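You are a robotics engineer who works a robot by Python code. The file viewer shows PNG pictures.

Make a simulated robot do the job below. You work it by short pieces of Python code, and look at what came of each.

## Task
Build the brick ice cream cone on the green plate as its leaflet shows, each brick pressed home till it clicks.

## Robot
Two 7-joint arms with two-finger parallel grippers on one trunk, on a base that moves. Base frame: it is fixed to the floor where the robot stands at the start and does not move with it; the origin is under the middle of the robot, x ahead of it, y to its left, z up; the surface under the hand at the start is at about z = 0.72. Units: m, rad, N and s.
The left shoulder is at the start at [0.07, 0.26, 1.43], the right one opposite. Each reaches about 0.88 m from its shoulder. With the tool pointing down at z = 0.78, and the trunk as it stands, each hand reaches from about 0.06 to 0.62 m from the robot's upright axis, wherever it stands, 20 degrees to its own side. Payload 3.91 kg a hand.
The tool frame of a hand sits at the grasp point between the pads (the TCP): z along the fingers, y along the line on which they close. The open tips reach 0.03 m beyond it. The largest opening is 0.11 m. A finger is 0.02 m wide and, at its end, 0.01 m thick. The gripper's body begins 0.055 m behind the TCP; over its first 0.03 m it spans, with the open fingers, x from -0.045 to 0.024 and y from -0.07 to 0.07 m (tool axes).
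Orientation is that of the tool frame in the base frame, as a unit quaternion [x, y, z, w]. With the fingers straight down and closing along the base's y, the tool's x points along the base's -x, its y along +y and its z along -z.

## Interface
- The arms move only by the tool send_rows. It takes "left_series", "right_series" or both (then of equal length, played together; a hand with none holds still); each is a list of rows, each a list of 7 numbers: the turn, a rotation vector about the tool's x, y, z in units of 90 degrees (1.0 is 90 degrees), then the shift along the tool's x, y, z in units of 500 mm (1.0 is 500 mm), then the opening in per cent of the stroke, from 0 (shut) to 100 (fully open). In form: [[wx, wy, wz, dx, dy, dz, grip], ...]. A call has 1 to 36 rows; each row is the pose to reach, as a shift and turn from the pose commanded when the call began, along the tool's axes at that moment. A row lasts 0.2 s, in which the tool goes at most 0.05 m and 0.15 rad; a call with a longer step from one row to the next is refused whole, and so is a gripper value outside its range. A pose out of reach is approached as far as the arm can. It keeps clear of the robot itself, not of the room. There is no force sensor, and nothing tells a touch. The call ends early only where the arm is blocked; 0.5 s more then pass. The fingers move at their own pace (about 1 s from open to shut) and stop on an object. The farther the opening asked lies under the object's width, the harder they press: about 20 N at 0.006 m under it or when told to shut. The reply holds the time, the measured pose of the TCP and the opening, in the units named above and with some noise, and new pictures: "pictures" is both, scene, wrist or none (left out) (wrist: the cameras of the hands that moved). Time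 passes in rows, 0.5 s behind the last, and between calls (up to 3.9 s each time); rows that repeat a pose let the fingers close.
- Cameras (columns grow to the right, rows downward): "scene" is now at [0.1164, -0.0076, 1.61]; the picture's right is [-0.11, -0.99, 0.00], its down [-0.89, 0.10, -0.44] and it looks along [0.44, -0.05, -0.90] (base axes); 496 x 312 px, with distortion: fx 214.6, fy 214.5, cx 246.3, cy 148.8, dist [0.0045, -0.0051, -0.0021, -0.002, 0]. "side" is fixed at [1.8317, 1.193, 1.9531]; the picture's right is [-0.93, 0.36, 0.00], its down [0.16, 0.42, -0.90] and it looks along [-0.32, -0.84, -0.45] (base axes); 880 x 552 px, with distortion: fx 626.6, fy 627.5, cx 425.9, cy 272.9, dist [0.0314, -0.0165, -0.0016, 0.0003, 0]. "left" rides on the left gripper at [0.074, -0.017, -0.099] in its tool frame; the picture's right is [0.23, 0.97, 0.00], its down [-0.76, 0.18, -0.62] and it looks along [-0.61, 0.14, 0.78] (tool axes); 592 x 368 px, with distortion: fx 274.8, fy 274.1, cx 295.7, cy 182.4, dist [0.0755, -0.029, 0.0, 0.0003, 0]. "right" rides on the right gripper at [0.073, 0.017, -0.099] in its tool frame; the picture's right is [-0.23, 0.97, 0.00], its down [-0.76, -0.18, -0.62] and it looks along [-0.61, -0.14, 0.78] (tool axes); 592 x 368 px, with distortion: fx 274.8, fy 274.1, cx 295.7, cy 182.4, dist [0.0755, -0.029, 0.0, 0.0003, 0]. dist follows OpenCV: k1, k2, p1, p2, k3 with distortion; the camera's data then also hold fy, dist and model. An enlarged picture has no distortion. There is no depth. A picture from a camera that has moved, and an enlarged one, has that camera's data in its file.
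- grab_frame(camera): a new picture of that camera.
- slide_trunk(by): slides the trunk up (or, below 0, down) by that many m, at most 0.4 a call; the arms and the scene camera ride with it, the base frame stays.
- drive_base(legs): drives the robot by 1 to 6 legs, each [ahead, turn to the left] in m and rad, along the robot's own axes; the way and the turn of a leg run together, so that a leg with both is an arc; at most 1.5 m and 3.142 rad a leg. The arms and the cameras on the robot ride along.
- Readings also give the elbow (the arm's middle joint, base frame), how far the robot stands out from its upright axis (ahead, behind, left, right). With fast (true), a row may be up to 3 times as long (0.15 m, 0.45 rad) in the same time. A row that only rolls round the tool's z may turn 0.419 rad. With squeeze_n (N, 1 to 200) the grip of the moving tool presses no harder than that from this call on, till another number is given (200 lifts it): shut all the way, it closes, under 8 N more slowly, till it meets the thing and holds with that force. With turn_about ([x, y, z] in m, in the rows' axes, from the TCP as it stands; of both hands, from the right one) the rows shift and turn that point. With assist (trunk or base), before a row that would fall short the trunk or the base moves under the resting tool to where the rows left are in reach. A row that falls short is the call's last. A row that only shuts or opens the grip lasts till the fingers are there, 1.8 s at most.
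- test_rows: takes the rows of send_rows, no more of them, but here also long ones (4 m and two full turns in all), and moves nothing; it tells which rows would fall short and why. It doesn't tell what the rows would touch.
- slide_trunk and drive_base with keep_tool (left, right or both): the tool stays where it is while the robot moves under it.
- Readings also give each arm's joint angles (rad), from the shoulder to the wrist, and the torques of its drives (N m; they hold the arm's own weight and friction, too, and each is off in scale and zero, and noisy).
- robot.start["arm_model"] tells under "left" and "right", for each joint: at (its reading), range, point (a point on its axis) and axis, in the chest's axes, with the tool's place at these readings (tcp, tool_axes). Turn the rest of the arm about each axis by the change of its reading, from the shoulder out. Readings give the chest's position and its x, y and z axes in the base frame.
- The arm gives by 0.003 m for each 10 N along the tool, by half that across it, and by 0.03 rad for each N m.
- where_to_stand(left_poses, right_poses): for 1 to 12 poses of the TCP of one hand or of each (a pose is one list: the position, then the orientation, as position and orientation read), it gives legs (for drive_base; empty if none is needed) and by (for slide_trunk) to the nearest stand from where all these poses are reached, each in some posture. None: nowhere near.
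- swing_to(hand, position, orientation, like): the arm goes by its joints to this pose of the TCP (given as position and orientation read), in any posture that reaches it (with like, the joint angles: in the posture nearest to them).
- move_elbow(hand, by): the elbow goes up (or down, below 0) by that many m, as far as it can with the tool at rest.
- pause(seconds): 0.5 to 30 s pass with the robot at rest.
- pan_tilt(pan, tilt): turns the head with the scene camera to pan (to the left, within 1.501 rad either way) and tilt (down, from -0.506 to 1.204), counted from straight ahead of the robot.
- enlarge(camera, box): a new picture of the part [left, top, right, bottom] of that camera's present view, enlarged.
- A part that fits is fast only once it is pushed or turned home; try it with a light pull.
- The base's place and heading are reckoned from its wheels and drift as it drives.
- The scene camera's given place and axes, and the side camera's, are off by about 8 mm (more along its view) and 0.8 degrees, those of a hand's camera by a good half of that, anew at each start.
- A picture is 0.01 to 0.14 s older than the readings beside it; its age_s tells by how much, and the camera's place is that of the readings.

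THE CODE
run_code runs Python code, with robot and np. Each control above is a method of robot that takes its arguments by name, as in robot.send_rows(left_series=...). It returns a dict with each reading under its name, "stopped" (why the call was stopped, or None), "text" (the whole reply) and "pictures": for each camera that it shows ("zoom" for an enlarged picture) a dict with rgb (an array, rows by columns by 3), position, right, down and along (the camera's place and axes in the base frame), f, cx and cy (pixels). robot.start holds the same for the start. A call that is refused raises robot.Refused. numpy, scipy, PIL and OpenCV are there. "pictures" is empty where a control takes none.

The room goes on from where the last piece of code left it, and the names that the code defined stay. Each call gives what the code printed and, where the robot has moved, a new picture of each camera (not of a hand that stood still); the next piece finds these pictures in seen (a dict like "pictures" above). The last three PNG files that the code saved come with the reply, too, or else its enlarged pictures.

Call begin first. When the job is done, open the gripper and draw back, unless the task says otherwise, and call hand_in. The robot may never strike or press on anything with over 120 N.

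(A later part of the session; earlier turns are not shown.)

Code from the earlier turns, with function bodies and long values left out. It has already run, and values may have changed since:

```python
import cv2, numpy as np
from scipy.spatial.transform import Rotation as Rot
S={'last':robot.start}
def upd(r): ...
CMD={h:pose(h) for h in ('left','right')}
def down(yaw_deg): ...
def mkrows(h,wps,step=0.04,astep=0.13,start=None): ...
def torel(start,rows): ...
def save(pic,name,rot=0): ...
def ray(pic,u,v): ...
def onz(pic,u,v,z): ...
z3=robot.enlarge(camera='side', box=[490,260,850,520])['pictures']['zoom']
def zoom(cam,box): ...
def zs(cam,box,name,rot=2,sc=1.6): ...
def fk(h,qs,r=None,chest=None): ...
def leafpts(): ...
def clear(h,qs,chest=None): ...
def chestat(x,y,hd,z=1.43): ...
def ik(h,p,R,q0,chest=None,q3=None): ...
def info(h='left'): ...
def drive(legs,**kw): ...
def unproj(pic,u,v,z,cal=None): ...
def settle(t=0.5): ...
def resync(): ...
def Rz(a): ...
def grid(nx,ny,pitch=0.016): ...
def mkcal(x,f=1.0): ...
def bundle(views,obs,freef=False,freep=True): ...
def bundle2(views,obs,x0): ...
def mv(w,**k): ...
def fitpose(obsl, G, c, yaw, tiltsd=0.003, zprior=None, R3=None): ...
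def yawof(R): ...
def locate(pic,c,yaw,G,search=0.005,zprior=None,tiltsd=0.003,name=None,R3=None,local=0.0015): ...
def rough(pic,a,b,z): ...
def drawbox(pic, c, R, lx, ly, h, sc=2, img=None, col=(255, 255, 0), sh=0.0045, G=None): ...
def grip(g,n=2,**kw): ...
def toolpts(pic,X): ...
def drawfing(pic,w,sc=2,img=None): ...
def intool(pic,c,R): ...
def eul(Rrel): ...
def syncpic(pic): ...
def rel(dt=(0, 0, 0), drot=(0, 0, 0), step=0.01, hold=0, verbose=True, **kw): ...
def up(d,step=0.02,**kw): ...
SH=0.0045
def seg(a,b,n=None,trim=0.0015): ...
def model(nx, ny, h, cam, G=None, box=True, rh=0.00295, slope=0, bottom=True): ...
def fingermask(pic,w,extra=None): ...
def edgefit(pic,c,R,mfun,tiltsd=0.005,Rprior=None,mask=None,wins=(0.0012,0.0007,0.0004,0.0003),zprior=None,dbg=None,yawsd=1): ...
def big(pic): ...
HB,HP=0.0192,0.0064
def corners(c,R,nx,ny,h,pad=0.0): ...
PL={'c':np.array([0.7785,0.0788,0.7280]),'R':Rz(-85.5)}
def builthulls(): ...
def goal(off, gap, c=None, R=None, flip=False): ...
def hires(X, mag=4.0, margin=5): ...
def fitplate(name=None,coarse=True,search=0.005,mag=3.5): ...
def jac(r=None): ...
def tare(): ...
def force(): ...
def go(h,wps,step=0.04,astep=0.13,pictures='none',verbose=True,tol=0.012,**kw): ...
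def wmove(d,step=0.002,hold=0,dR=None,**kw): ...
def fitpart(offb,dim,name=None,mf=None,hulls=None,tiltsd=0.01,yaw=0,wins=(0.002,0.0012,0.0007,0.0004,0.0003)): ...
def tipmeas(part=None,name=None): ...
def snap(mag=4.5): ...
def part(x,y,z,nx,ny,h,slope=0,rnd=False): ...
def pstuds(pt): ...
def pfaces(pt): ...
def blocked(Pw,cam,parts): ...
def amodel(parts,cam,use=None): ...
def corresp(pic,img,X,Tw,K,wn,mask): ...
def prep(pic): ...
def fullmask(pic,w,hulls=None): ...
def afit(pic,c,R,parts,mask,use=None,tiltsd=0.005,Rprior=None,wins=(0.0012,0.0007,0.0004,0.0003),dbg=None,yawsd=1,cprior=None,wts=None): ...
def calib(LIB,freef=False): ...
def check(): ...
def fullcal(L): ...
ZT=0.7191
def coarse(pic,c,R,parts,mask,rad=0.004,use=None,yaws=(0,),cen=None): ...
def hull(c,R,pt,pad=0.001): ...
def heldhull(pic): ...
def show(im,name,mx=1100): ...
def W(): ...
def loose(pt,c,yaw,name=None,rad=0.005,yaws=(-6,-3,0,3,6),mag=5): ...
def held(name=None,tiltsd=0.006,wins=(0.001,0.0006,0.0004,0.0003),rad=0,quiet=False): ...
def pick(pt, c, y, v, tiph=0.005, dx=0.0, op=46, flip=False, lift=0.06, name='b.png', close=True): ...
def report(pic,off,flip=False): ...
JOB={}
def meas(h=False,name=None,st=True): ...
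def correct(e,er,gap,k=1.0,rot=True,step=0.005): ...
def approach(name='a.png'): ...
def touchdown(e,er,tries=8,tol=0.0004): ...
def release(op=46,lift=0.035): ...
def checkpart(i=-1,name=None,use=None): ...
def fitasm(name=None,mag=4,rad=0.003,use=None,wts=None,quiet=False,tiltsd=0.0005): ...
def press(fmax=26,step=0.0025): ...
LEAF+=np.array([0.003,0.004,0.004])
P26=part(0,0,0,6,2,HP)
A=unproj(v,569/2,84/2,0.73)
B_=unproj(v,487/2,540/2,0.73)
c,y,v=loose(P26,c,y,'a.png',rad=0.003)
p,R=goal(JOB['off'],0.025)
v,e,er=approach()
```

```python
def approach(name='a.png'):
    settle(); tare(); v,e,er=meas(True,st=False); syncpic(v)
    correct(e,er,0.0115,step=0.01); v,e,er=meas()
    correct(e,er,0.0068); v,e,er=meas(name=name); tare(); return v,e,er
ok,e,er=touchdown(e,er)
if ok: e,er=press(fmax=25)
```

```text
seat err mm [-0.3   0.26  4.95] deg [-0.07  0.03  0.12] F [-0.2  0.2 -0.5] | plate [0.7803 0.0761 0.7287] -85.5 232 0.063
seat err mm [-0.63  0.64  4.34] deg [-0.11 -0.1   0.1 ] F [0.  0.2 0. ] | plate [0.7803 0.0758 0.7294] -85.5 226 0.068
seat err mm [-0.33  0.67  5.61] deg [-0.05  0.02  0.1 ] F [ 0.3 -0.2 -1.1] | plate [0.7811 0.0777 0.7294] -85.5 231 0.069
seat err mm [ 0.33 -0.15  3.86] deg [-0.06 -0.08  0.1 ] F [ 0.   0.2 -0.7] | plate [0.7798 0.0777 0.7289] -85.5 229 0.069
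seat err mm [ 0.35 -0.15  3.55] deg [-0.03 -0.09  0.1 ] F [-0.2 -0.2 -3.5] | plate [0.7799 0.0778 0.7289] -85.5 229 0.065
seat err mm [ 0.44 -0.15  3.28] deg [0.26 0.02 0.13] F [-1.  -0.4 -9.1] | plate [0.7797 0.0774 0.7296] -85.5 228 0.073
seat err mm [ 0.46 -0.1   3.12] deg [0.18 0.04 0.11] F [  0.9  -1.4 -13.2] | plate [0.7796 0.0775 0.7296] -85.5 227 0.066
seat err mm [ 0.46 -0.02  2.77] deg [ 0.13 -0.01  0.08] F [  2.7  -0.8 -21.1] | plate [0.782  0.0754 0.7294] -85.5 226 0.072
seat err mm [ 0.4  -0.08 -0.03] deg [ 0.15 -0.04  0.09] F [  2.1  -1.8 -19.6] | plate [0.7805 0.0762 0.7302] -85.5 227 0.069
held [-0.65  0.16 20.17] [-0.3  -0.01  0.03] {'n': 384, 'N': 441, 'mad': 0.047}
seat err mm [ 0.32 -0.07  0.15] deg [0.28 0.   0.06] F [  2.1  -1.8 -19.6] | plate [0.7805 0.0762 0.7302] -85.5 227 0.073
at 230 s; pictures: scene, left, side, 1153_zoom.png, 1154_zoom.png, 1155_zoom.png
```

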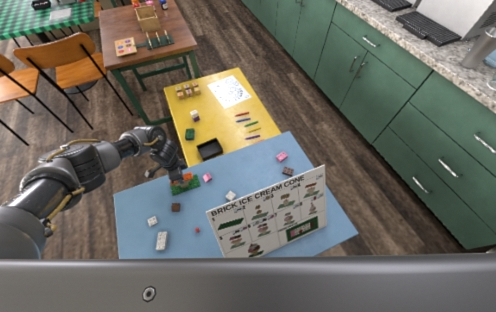

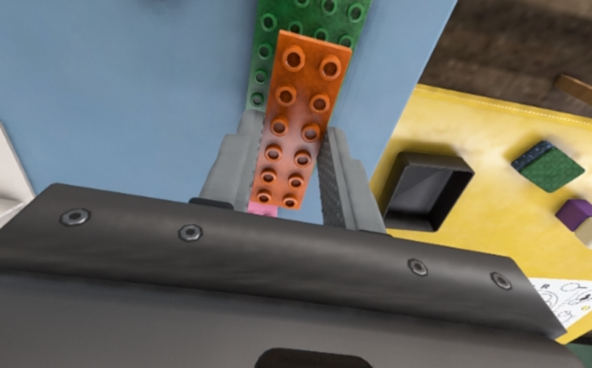

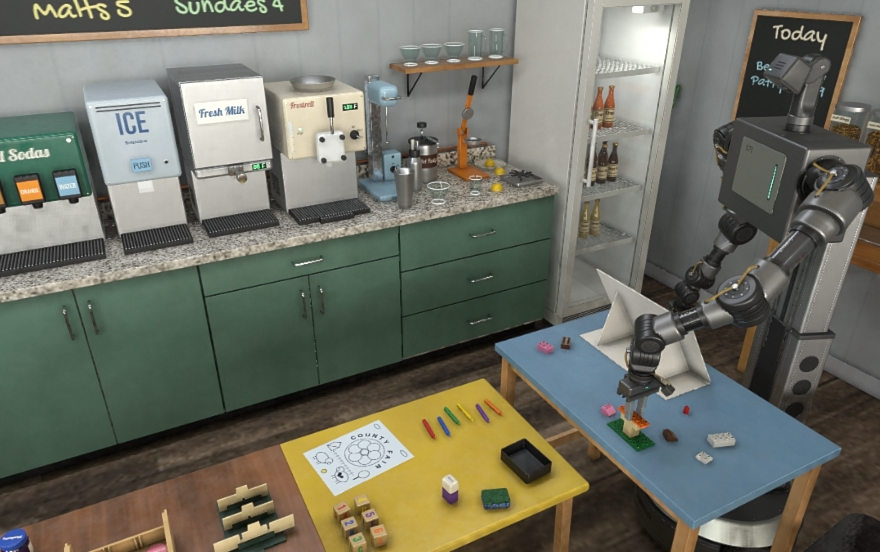

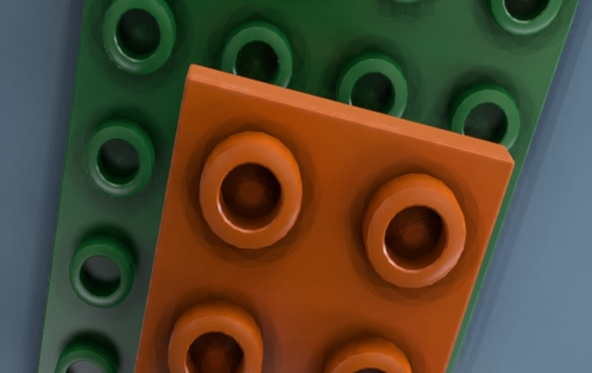

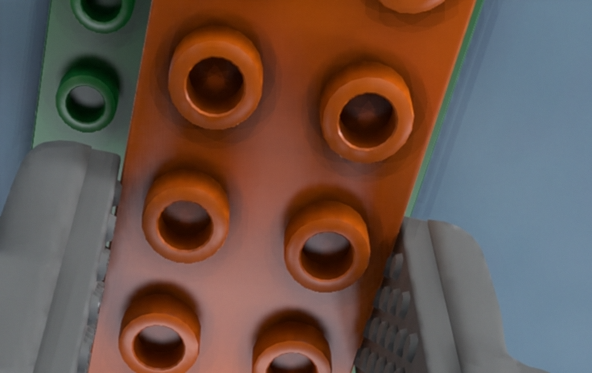

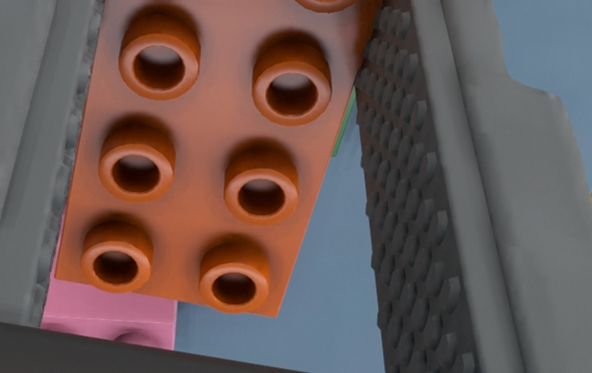

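```python
wmove([0,0,-0.003]); v,e,er=meas()
release(); checkpart()
zs('side',[560,375,707,467],'a.png',0,1.3)
sc=robot.enlarge(camera='scene',box=[200,135,320,211])['pictures']['zoom']; save(big(sc),'b.png')
q0=np.array(S['last']['left_joint angles'])
for base in [(0.198,-0.059,-16.5,1.43),(0.22,-0.10,-45,1.33),(0.22,-0.10,-60,1.35),(0.25,-0.14,-50,1.35)]:
  ch=chestat(*base);print(base,'shoulder',(ch[0]+ch[1]@[.07,.26,0]).round(3),'column',[(ch[0]+ch[1]@[a,b,0])[:2].round(3) for a,b in ((-.05,.12),(-.18,.12),(-.05,-.12))])
  for nm,p,y in [('pink',[.785,-.387,.755],-60),('brown',[.703,-.387,.755],-120),('brownH',[.703,-.387,.83],-120),('white',[.666,-.10,.755],-90),('plate',[.78,.077,.87],-85)]:
    x,e_=ik('left',np.array(p),down(y),np.array([0.7,0.4,-1.2,1.1,-0.5,-0.6,0.8]),ch,q3=-1.2); c=clear('left',x,ch)
    print('  ',nm,y,x.round(2),round(e_,4),fk('left',x,chest=ch)[2][3].round(2),min(c,key=c.get),round(min(c.values()),3))
```

```text
seat err mm [ 0.39 -0.05 -0.01] deg [0.39 0.07 0.07] F [  1.   -2.4 -26.7] | plate [0.7811 0.0757 0.7301] -85.5 226 0.066
grip 46 width 0.0511 None
left at [0.7809 0.0773 0.8505] err mm [ 2.3 -0.8  1.7] rot err deg [-0.03 -0.18 -0.28] w 0.0511 t 234.9
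  q [0.906, 0.506, -1.422, 1.061, -1.098, -0.391, 0.784] elbow [0.6487, 0.2421, 1.2197] clear palm 0.171 base [0.1984, -0.0588, -0.289] chest z 1.43
asm [0.7804 0.0764 0.7292] -85.48 tilt [0.12 0.13] {'n': 380, 'N': 469, 'mad': 0.052} [380]
part 4 off by mm [0.23 0.04 0.33] deg [ 0.36 -0.01  0.11] {'n': 446, 'N': 446, 'mad': 0.054}
(0.198, -0.059, -16.5, 1.43) shoulder [0.339 0.17  1.43 ] column [array([0.184, 0.07 ]), array([0.059, 0.107]), array([ 0.116, -0.16 ])]
   pink -60 [ 0.75 -0.4  -0.54  0.25 -0.14 -0.85  0.03] 0.157 [ 0.53 -0.06  1.2 ] wrist 0.057
   brown -120 [ 0.66 -0.4  -0.72  0.34 -0.25 -0.89 -0.79] 0.125 [ 0.51 -0.05  1.18] wrist 0.004
   brownH -120 [ 0.73 -0.4  -0.7   0.42 -0.39 -1.03 -0.67] 0.0918 [ 0.53 -0.06  1.19] wrist 0.022
   white -90 [ 0.66  0.05 -1.2   0.7  -0.88 -0.71  0.49] 0.0 [0.57 0.09 1.14] fore 0.031
   plate -85 [ 0.85  0.52 -1.2   1.1  -1.23 -0.52  0.75] 0.0 [0.64 0.25 1.21] palm 0.164
(0.22, -0.1, -45, 1.33) shoulder [0.453 0.034 1.33 ] column [array([0.269, 0.02 ]), array([0.178, 0.112]), array([ 0.1  , -0.149])]
   pink -60 [ 1.01 -0.01 -1.13  0.12 -1.   -0.44  1.18] 0.0022 [ 0.66 -0.22  1.14] fore 0.098
   brown -120 [ 0.89  0.13 -1.2   0.76 -1.17 -0.62  0.63] 0.0 [ 0.68 -0.16  1.1 ] wrist 0.061
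   brownH -120 [ 0.98  0.21 -1.2   1.04 -1.43 -0.6   0.93] 0.0 [ 0.71 -0.15  1.13] wrist 0.052
   white -90 [ 0.48  0.83 -1.2   1.81 -1.16 -0.75  1.45] 0.0 [0.73 0.12 1.09] wrist 0.056
   plate -85 [ 0.49  1.46 -1.2   1.98 -0.94 -0.35  1.25] 0.0 [0.75 0.27 1.27] palm 0.164
(0.22, -0.1, -60, 1.35) shoulder [ 0.48  -0.031  1.35 ] column [array([0.299, 0.003]), array([0.234, 0.116]), array([ 0.091, -0.117])]
   pink -60 [ 0.83  0.51 -1.2   0.85 -1.09 -0.44  1.68] 0.0 [ 0.75 -0.18  1.13] wrist 0.139
   brown -120 [ 0.76  0.49 -1.2   1.12 -1.15 -0.58  0.89] 0.0 [ 0.74 -0.17  1.11] wrist 0.061
   brownH -120 [ 0.86  0.57 -1.2   1.38 -1.38 -0.56  1.16] 0.0 [ 0.77 -0.16  1.14] wrist 0.052
   white -90 [ 0.21  1.06 -1.2   1.89 -0.75 -0.74  1.41] 0.0 [0.78 0.08 1.15] wrist 0.056
   plate -85 [-0.15  1.68 -1.21  1.99 -0.22 -0.3   1.24] 0.0 [0.81 0.15 1.36] palm 0.164
(0.25, -0.14, -50, 1.35) shoulder [ 0.494 -0.026  1.35 ] column [array([ 0.31 , -0.025]), array([0.226, 0.075]), array([ 0.126, -0.179])]
   pink -60 [ 0.83  0.36 -1.2   0.87 -1.13 -0.54  1.65] 0.0 [ 0.75 -0.17  1.11] wrist 0.139
   brown -120 [ 0.75  0.34 -1.2   1.12 -1.2  -0.68  0.85] 0.0 [ 0.74 -0.16  1.09] wrist 0.061
   brownH -120 [ 0.85  0.4  -1.2   1.37 -1.46 -0.64  1.16] 0.0 [ 0.77 -0.16  1.12] wrist 0.052
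   white -90 [ 0.27  0.96 -1.2   1.9  -0.89 -0.82  1.35] 0.0 [0.77 0.11 1.12] wrist 0.056
   plate -85 [ 0.09  1.6  -1.21  2.02 -0.49 -0.37  1.16] 0.0 [0.79 0.21 1.33] palm 0.164
at 235 s; pictures: scene, left, side, a.png, b.png
```

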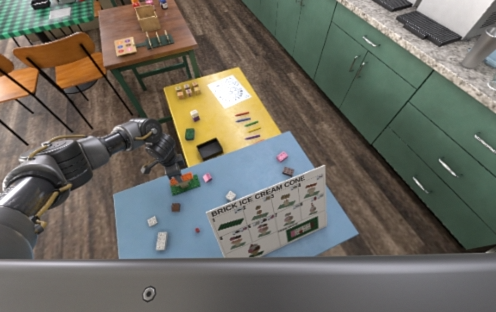

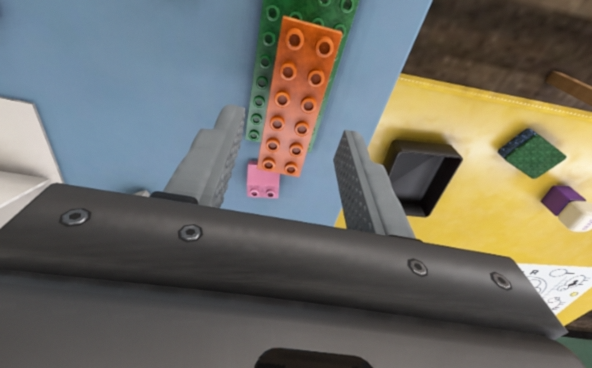

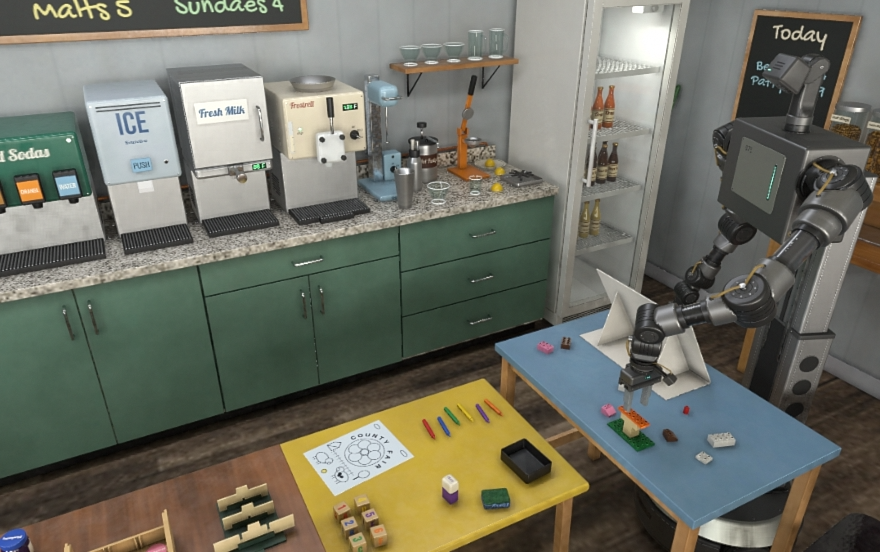

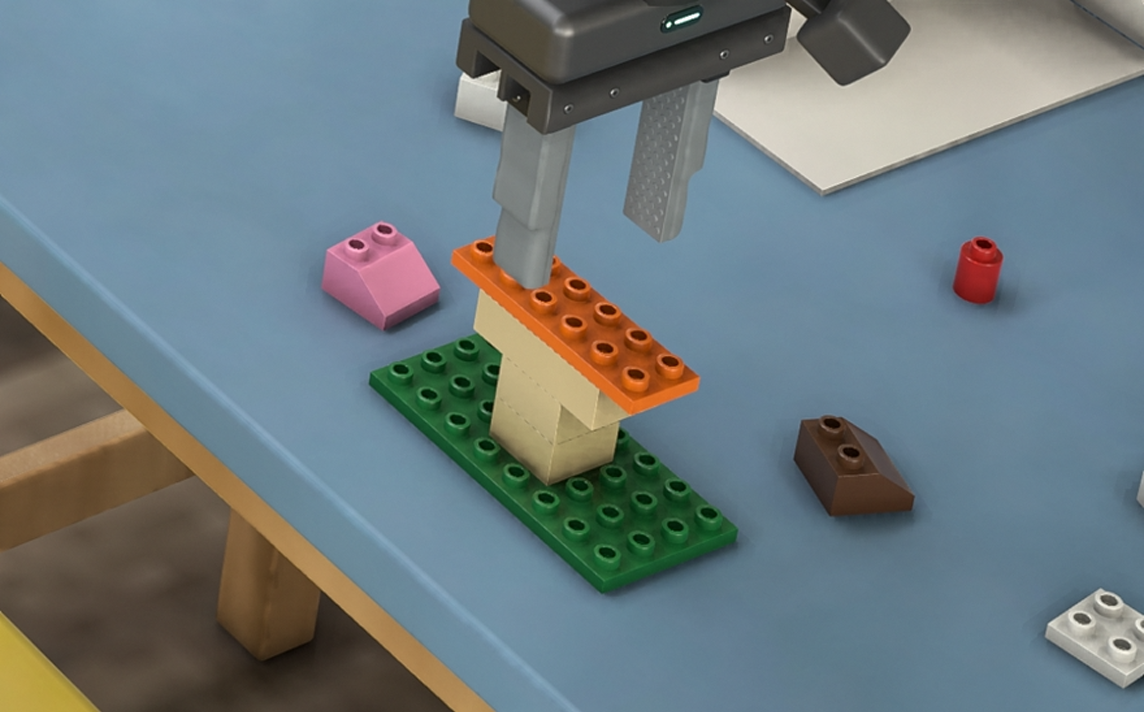

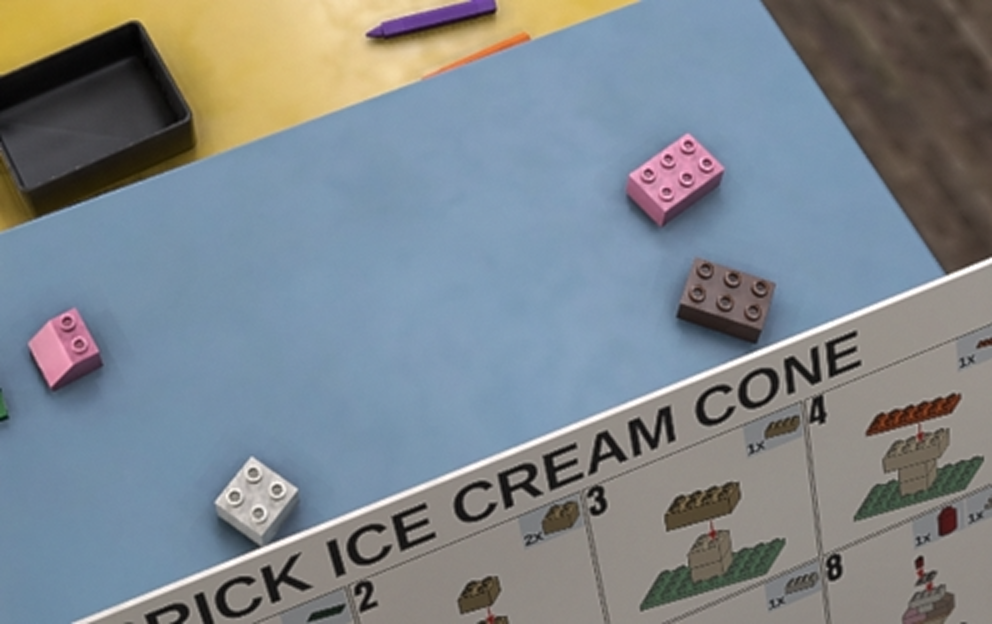

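```python
def basepose():
    x,y,h=S['last']['robot x, y, heading']; return x,y,np.degrees(h)
def simdrive(legs,dz=0):
    x,y,h=S['last']['robot x, y, heading']; qs=S['last']['left_joint angles']; z=S['last']['chest position'][2]+dz; worst={}
    for a,t in legs:
        for i in range(20):
            h+=t/40; x+=a/20*np.cos(h);y+=a/20*np.sin(h); h+=t/40
            ch=chestat(x,y,np.degrees(h),z); c=clear('left',qs,ch); p=fk('left',qs,chest=ch)[0]; pr=fk('right',S['last']['right_joint angles'],chest=ch)[0]
            n=np.array([np.cos(0.117),np.sin(0.117)]); e0=np.array([0.262,0.335])
            c['column']=min((e0-(ch[0]+ch[1]@[a_,b_,0])[:2])@n for a_,b_ in ((-.05,.12),(-.18,.12),(-.05,-.12),(-.18,-.12)))
            c['righthand']=(e0-pr[:2])@n-0.1
            c['legs']=min(np.hypot(x-lx,y-ly) for lx,ly in ((0.32,0.29),(0.405,-0.50)))-0.03-0.29
            for k in c: worst[k]=min(worst.get(k,9),round(c[k],3))
        print('  after leg',round(x,3),round(y,3),round(np.degrees(h),1),'hand',p.round(3))
    print(worst)
mv([([0.76,0.10,0.90],down(-85)),([0.67,0.34,0.91],down(-60))])
legs=[[-0.15,0],[0,np.radians(-33.7)],[0.226,0],[0,np.radians(8)]]
simdrive(legs)
print([onz(sc,u/2,v_/2,0.743).round(3) for u,v_ in [(657,184),(698,155),(701,282),(757,300),(235,497),(277,490),(256,490),(73,333)]])
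```

```text
left at [0.6734 0.3443 0.9132] err mm [3.4 4.3 3.2] rot err deg [-0.06 -0.1  -0.26] w 0.0511 t 237.6
  q [0.632, 1.234, -1.286, 1.663, -0.967, -0.326, 1.089] elbow [0.5349, 0.4774, 1.31] clear palm 0.292 base [0.1984, -0.0588, -0.289] chest z 1.4297
  after leg 0.055 -0.016 -16.6 hand [0.529 0.384 0.913]
  after leg 0.055 -0.016 -50.3 hand [0.672 0.054 0.913]
  after leg 0.199 -0.19 -50.3 hand [ 0.816 -0.12   0.913]
  after leg 0.199 -0.19 -42.3 hand [ 0.8   -0.035  0.913]
{'up': np.float64(0.319), 'fore': np.float64(0.126), 'wrist': np.float64(0.08), 'palm': np.float64(0.055), 'cam': np.float64(0.15), 'fing': np.float64(0.094), 'column': np.float64(0.05), 'righthand': np.float64(0.139), 'legs': np.float64(0.05)}
[array([ 0.767, -0.392,  0.743]), array([ 0.779, -0.422,  0.743]), array([ 0.701, -0.393,  0.743]), array([ 0.682, -0.418,  0.743]), array([ 0.654, -0.113,  0.743]), array([ 0.651, -0.135,  0.743]), array([ 0.655, -0.124,  0.743]), array([ 0.77 , -0.05 ,  0.743])]
at 238 s; pictures: scene, left, side
```

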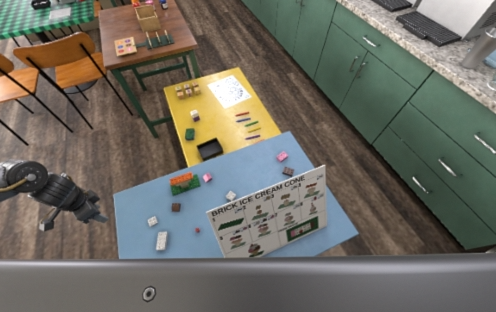

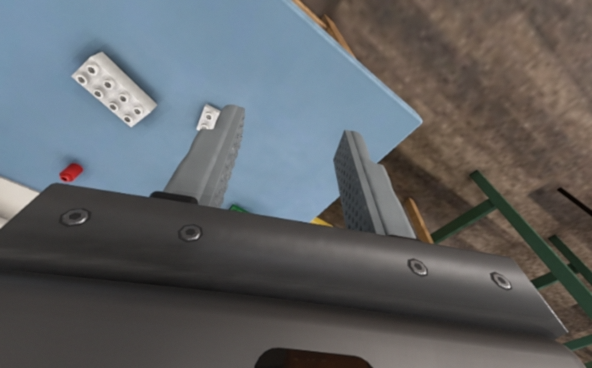

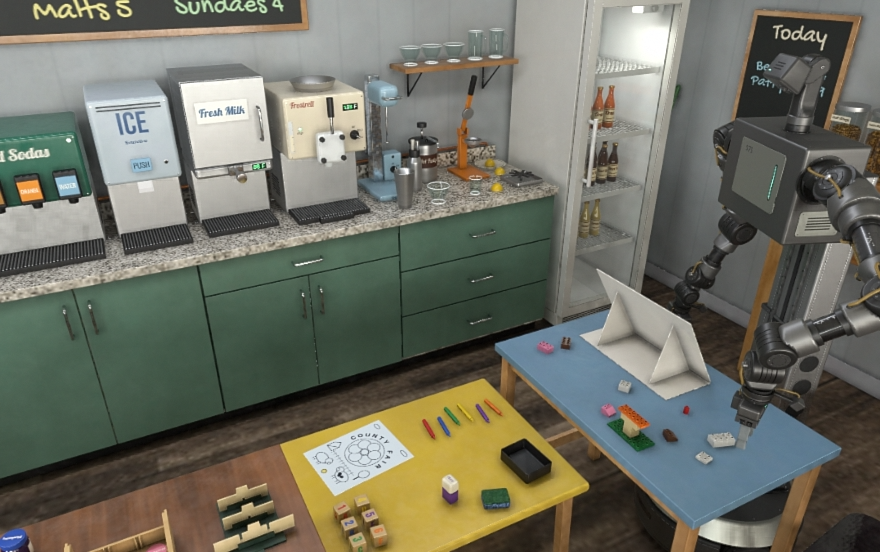

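```python
mv([([0.695,0.365,0.91],down(-60))])
r=drive([[-0.15,0]]); r=drive([[0,np.radians(-33.0)]]); info()
x,y,h=basepose(); print(x,y,h)
simdrive([[0.22,0],[0,np.radians(-42-h)]])
```

```text
left at [0.7003 0.3667 0.9114] err mm [5.3 1.7 1.4] rot err deg [ 0.21  0.14 -0.41] w 0.0511 t 238.4
  q [0.66, 1.218, -1.276, 1.529, -0.977, -0.255, 0.991] elbow [0.5387, 0.4731, 1.3077] clear palm 0.319 base [0.1984, -0.0588, -0.289] chest z 1.4315
drive None [0.0583, -0.0157, -0.291] 239.9
drive None [0.0567, -0.0141, -0.852] 242.0
  q [0.66, 1.218, -1.274, 1.529, -0.979, -0.257, 0.993] elbow [0.6292, 0.2494, 1.309] clear palm 0.097 base [0.0567, -0.0141, -0.852] chest z 1.4294
0.0567 -0.0141 -48.81600414514614
  after leg 0.202 -0.18 -48.8 hand [ 0.851 -0.089  0.912]
  after leg 0.202 -0.18 -42.0 hand [ 0.836 -0.013  0.912]
{'up': np.float64(0.321), 'fore': np.float64(0.162), 'wrist': np.float64(0.124), 'palm': np.float64(0.097), 'cam': np.float64(0.19), 'fing': np.float64(0.134), 'column': np.float64(0.049), 'righthand': np.float64(0.307), 'legs': np.float64(0.059)}
at 242 s; pictures: scene, right, left, side
```

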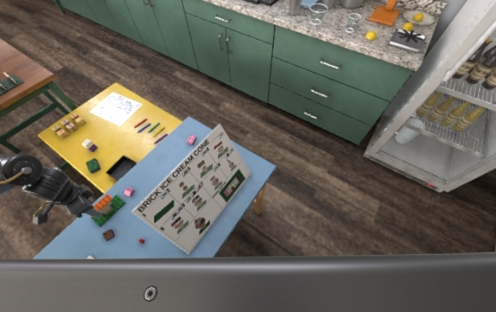

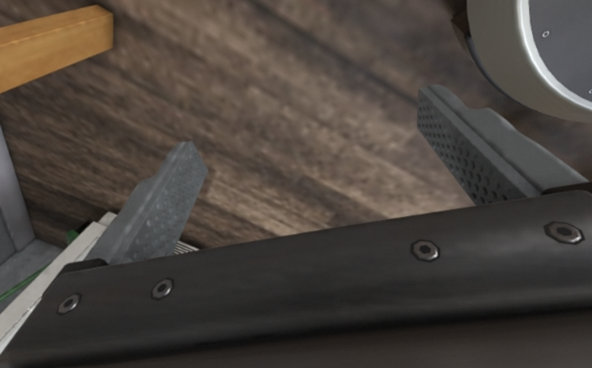

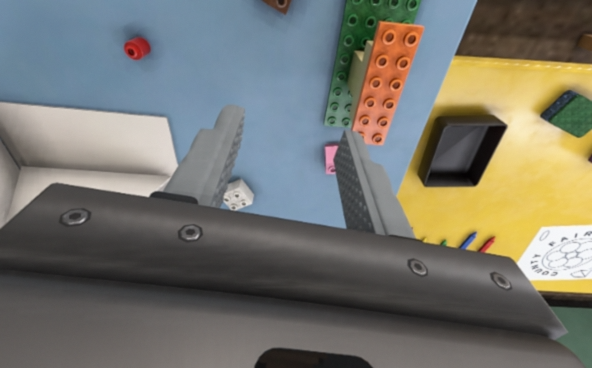

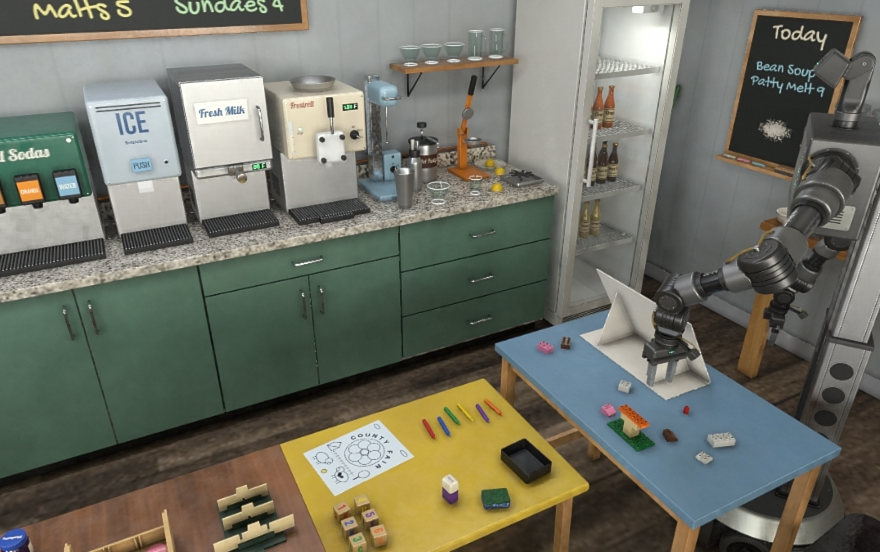

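```python
r=drive([[0.22,0]]); x,y,h=basepose(); r=drive([[0,np.radians(-42-h)]]); info(); settle(1.0); resync()
def smv(wps,seglen=0.07,minclear=0.03,step=0.035):
    # move in short calls, watching the clearance to the leaflet
    for p1,R1 in wps:
        p0,R0=CMD['left']; p1=np.array(p1,float); rv=(R0.inv()*R1).as_rotvec(); n=max(1,int(np.ceil(np.linalg.norm(p1-p0)/seglen)),int(np.ceil(np.linalg.norm(rv)/0.45)))
        t=robot.test_rows(left_series=torel(CMD['left'],mkrows('left',[(p1,R1)],step=0.05,astep=0.15)))['text']
        if 'every row is in reach' not in t: raise RuntimeError(t)
        for i in range(1,n+1):
            S['stopped']=False; go('left',[(p0+(p1-p0)*i/n,R0*Rot.from_rotvec(rv*i/n))],step=step,verbose=False)
            c=clear('left',S['last']['left_joint angles'])
            if S['stopped'] or min(c.values())<minclear: info(); raise RuntimeError('stopped')
        print('at',S['last']['left_position']); info()
smv([([0.79,0.06,0.88],down(-86))]); grip(80); settle()
oldc,oldy=PL['c'].copy(),yawof(PL['R'])
v=fitasm('a.png',rad=0.02,mag=3); v=fitasm('a.png')
zs('side',[660,330,880,552],'b.png',0,1)
```

```text
drive None [0.21, -0.1866, -0.855] 243.6
drive None [0.2091, -0.1898, -0.736] 245.0
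  q [0.658, 1.218, -1.274, 1.531, -0.979, -0.257, 0.993] elbow [0.746, 0.146, 1.3103] clear palm 0.202 base [0.2091, -0.1898, -0.736] chest z 1.4302
at [0.7896, 0.063, 0.8807]
  q [0.419, 1.346, -1.332, 1.616, -0.674, -0.244, 0.92] elbow [0.719, 0.1938, 1.3317] clear palm 0.164 base [0.2092, -0.1899, -0.736] chest z 1.4303
grip 80 width 0.0881 None
asm [0.7811 0.0767 0.7313] -85.43 tilt [0.12 0.03] {'n': 729, 'N': 1004, 'mad': 0.093} [342, 0, 0, 0, 387]
asm [0.7811 0.0767 0.7313] -85.42 tilt [0.11 0.03] {'n': 740, 'N': 1004, 'mad': 0.076} [350, 0, 0, 0, 390]
at 249 s; pictures: scene, right, left, side, a.png, b.png
```

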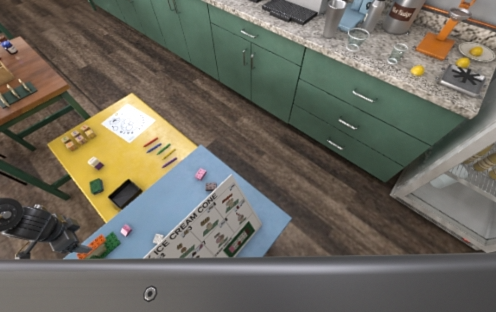

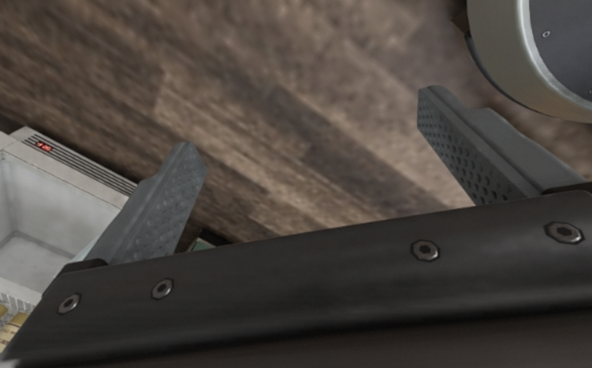

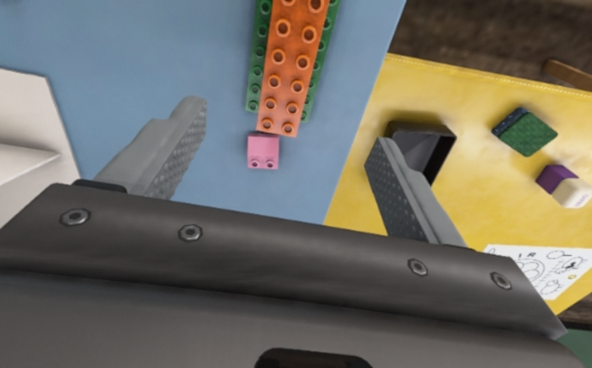

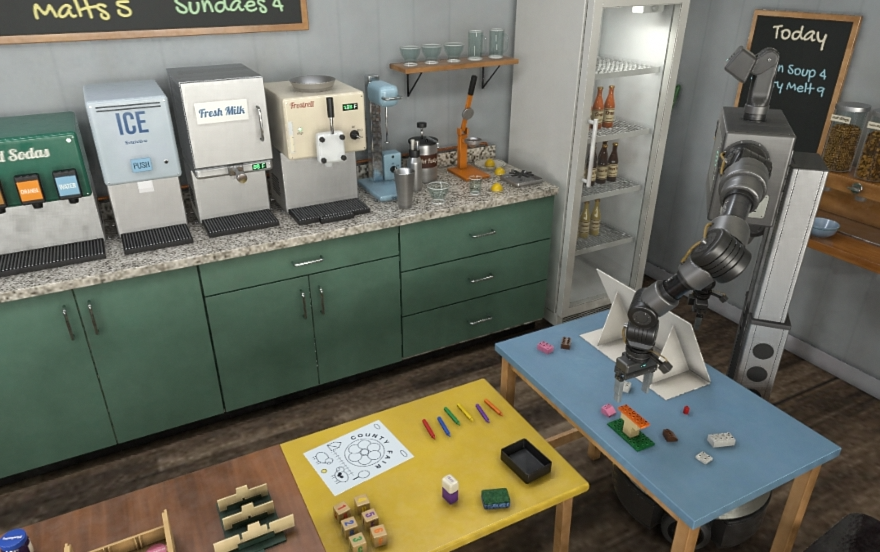

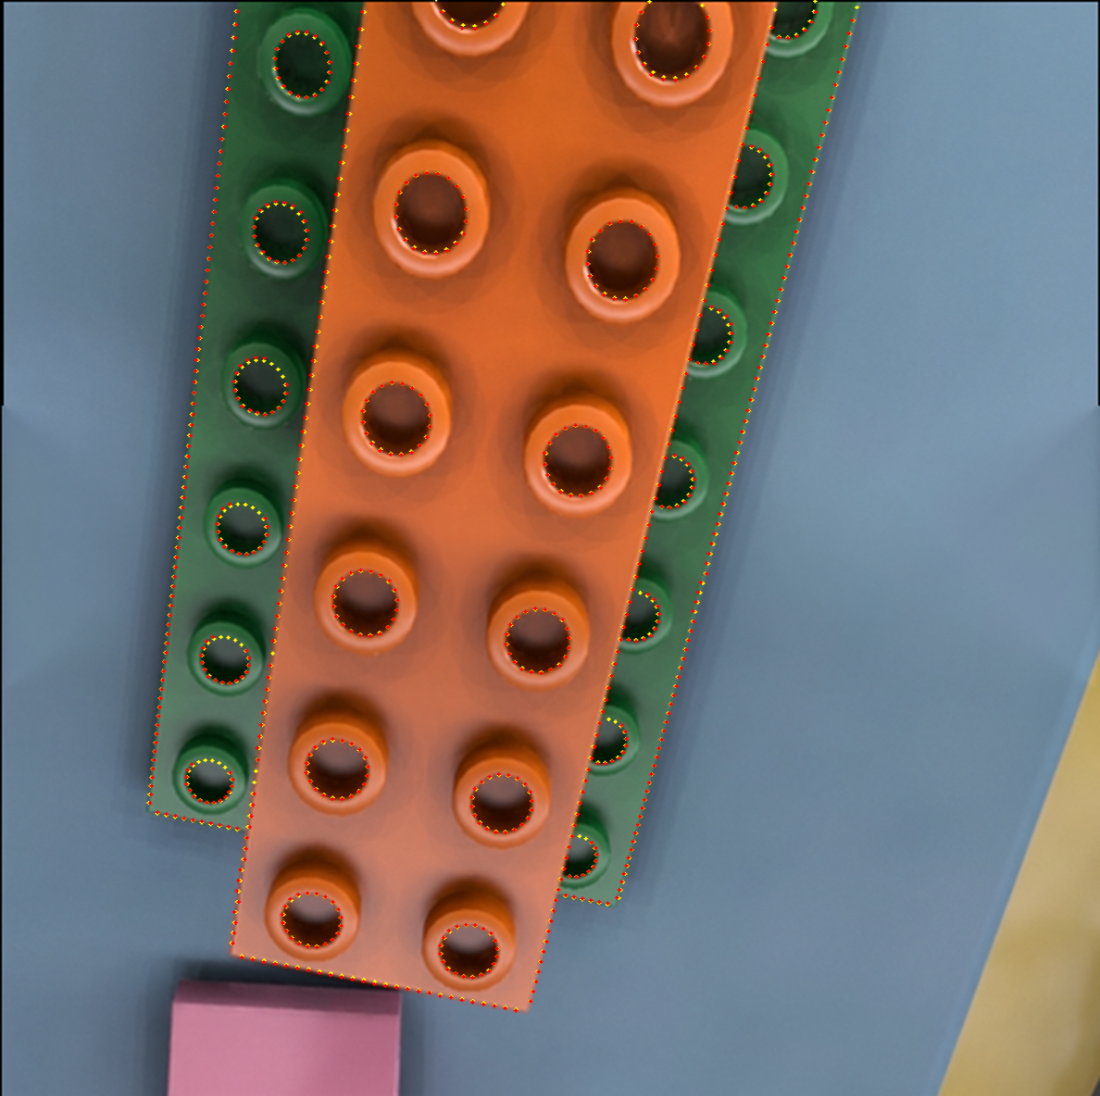

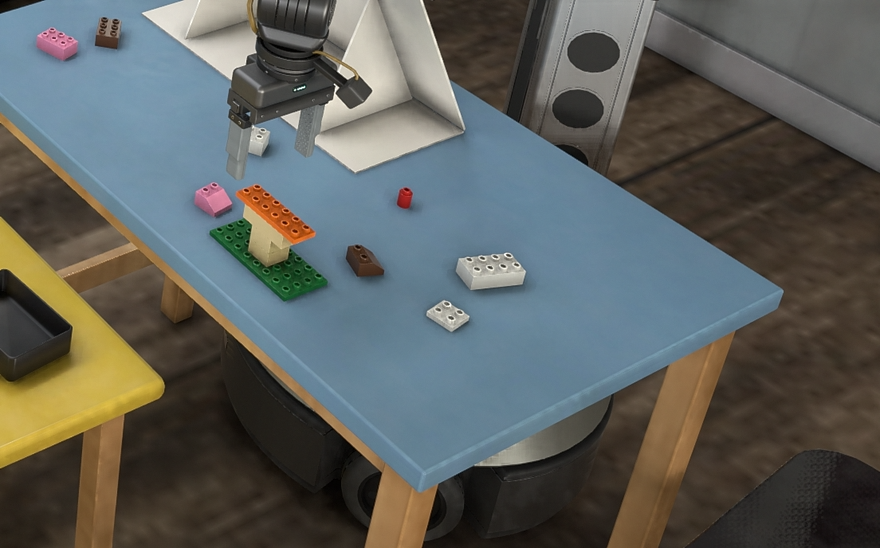

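```python
def onleaf(pic,u,v_):
    o,d=ray(pic,u,v_); L=LEAF-np.array([0.013,0.012,0.004]); n=np.cross(L[1]-L[0],L[3]-L[0]); return o+d*((L[0]-o)@n)/(d@n)
sup=[]
for ap,ft in [((449,139),(400,259)),((335,66),(292,180))]:
    a=onleaf(z3,*ap)+[0.013,0.012,0.004]; f_=onz(z3,*ft,0.716)+[0.013,0.012,0.004]; print(a.round(3),f_.round(3)); sup.append(a+np.linspace(0,1,15)[:,None]*(f_-a))
LP=np.vstack([leafpts()]+sup)
def trunk(by):
    r=upd(robot.slide_trunk(by=by,keep_tool='left')); print('trunk',r['stopped'],r['chest position'],r['left_position']); settle(); resync(); info()
smv([([0.80,-0.10,0.88],down(-80))])
trunk(-0.09)
smv([([0.79,-0.25,0.85],down(-70)),([0.785,-0.385,0.81],down(-68))]); settle()
P23=part(0,0,0,3,2,HB)
c,y,v=loose(P23,[0.785,-0.395,ZT+HB+SH],-68,'a.png',rad=0.012,yaws=range(-12,13,3))
```

```text
[ 0.509 -0.109  0.921] [ 0.564 -0.103  0.72 ]
[ 0.542 -0.344  0.934] [ 0.59  -0.351  0.72 ]
at [0.802, -0.0984, 0.8804]
  q [0.661, 1.045, -1.276, 1.557, -1.025, -0.4, 1.236] elbow [0.7489, 0.0994, 1.2666] clear palm 0.157 base [0.2091, -0.1898, -0.736] chest z 1.4302
trunk None [0.2103, -0.1869, 1.3402] [0.8023, -0.0992, 0.881]
  q [0.785, 1.159, -1.22, 1.801, -1.253, -0.368, 1.435] elbow [0.7556, 0.1201, 1.2255] clear palm 0.159 base [0.2091, -0.1898, -0.736] chest z 1.3402
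at [0.7901, -0.249, 0.8512]
  q [1.007, 0.777, -1.447, 1.555, -1.271, -0.389, 1.773] elbow [0.7851, -0.0273, 1.1914] clear palm 0.141 base [0.2091, -0.1898, -0.736] chest z 1.3417
at [0.783, -0.3837, 0.813]
  q [1.049, 0.386, -1.473, 1.026, -1.216, -0.349, 1.667] elbow [0.7471, -0.1658, 1.1648] clear wrist 0.134 base [0.2091, -0.1899, -0.736] chest z 1.3407
loose [ 0.7825 -0.3963  0.7438] -69.37 in tool [-11.5  -5.5  69.4] {'n': 310, 'N': 310, 'mad': 0.023}
at 260 s; pictures: scene, right, left, side, a.png
```

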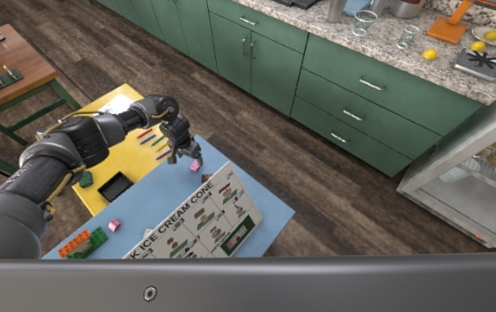

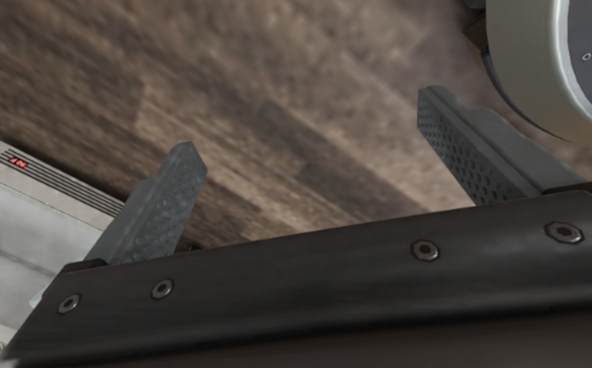

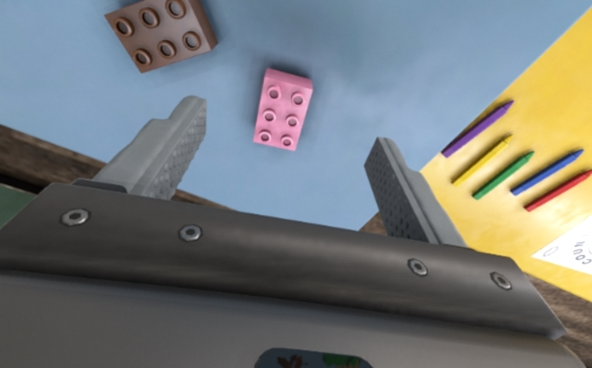

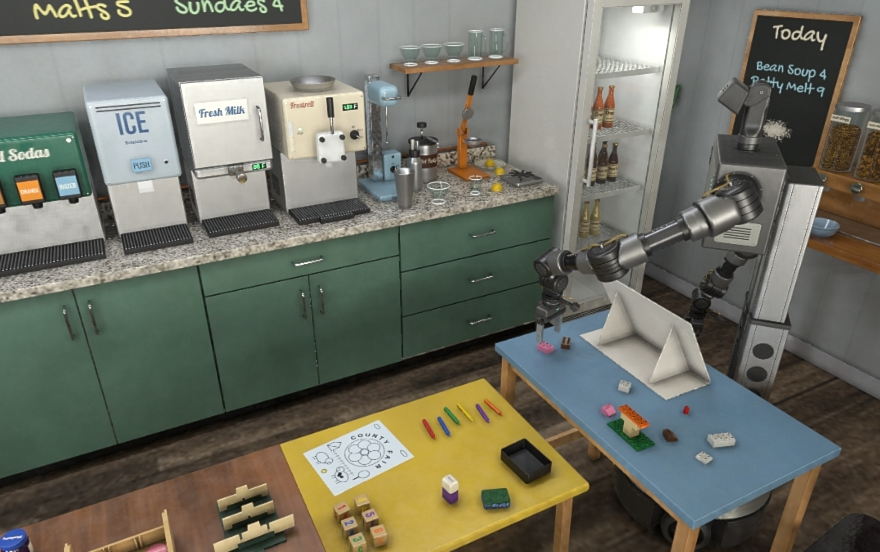

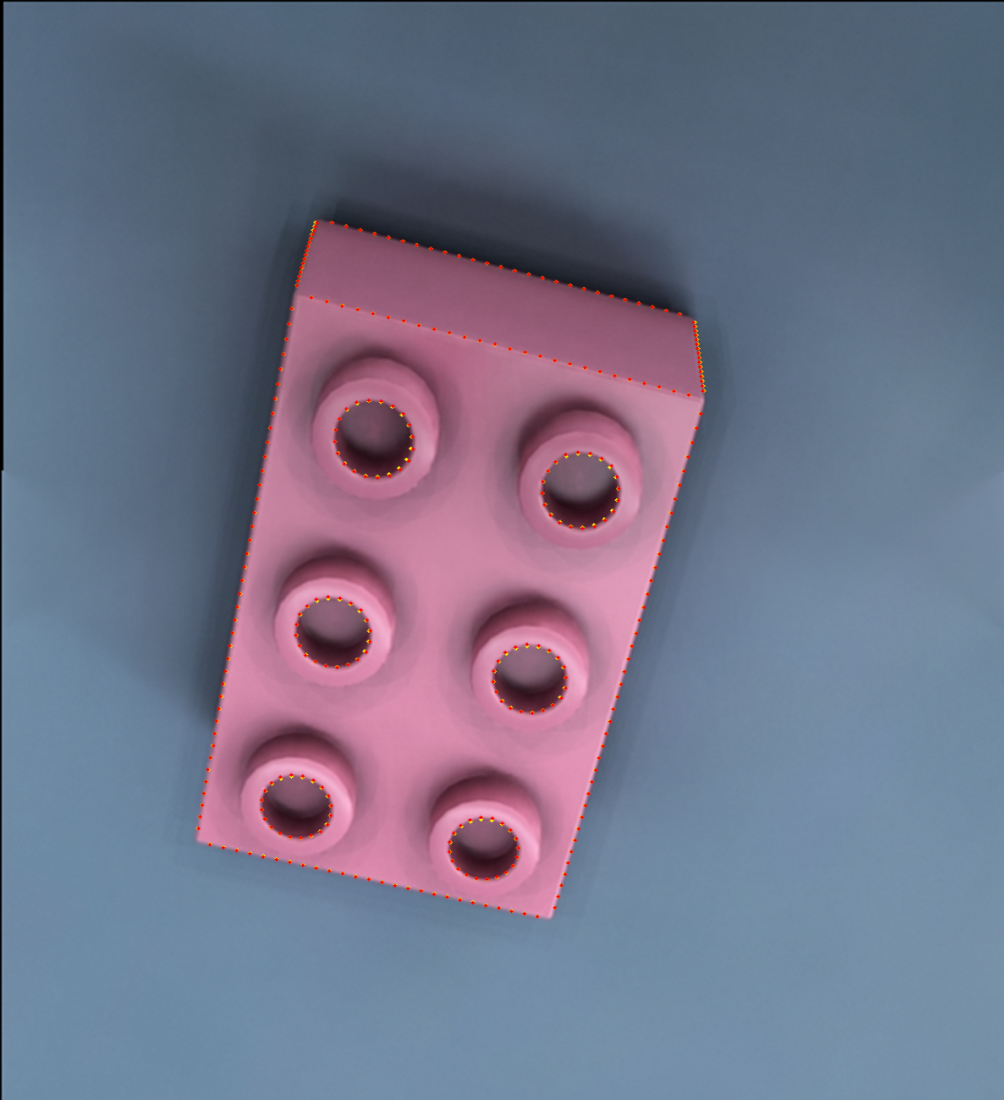

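```python
vb=zoom('left',[90,0,240,93]); save(big(vb),'a.png')
pick(P23,c,y,v,dx=0.006)
```

```text
grip 46 width 0.051 None
left at [ 0.784  -0.4023  0.7818] err mm [-0.6 -0.4  0. ] rot err deg [ 0.09 -0.07 -0.01] w 0.051 t 262.3
  q [1.03, 0.274, -1.513, 0.792, -1.124, -0.295, 1.527] elbow [0.7221, -0.2012, 1.1518] clear wrist 0.133 base [0.2092, -0.1899, -0.736] chest z 1.3407
loose [ 0.7818 -0.398   0.7437] -69.37 in tool [ 6.6 -0.7 37.5] {'n': 310, 'N': 310, 'mad': 0.049}
left at [ 0.7833 -0.4014  0.7568] err mm [-0.6  2.2 -0.2] rot err deg [ 0.   -0.   -0.01] w 0.051 t 263.7
  q [0.998, 0.229, -1.534, 0.675, -1.063, -0.264, 1.459] elbow [0.7089, -0.2127, 1.1418] clear fore 0.122 base [0.2091, -0.1898, -0.736] chest z 1.3407
loose [ 0.7818 -0.3967  0.7425] -69.26 in tool [ 5.   0.5 12.9] {'n': 303, 'N': 304, 'mad': 0.049}
  q [1.0, 0.209, -1.539, 0.627, -1.061, -0.243, 1.436] elbow [0.7021, -0.2162, 1.1389] clear fore 0.12 base [0.2091, -0.1899, -0.736] chest z 1.3407
loose [ 0.7812 -0.3955  0.7432] -69.37 in tool [ 5.7 -1.  10.8] {'n': 303, 'N': 304, 'mad': 0.047}
  pick err [-0.8 -0.6  0.6] F [-0.   0.1 -0.2]
grip 30.09090909090909 width 0.0332 None
grip 0 width 0.0312 None
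left at [ 0.786  -0.4007  0.7645] err mm [ 1.9 -0.2  0.6] rot err deg [-0.06 -0.13 -0.08] w 0.0312 t 268.2
  q [1.012, 0.236, -1.524, 0.688, -1.089, -0.265, 1.466] elbow [0.7101, -0.209, 1.144] clear fore 0.127 base [0.2091, -0.1898, -0.736] chest z 1.3407
left at [ 0.7866 -0.3993  0.8135] err mm [ 2.5  1.2 -0.4] rot err deg [-0.08  0.03 -0.08] w 0.0312 t 269.2
  q [1.082, 0.328, -1.515, 0.932, -1.204, -0.298, 1.628] elbow [0.74, -0.1889, 1.1719] clear wrist 0.135 base [0.2091, -0.1898, -0.736] chest z 1.3394
held [ 5.64  0.2  10.77] [ 0.06 -0.36 -0.07] {'n': 252, 'N': 304, 'mad': 0.03}
width 0.0312
at 270 s; pictures: scene, left, side, a.png, b.png
```

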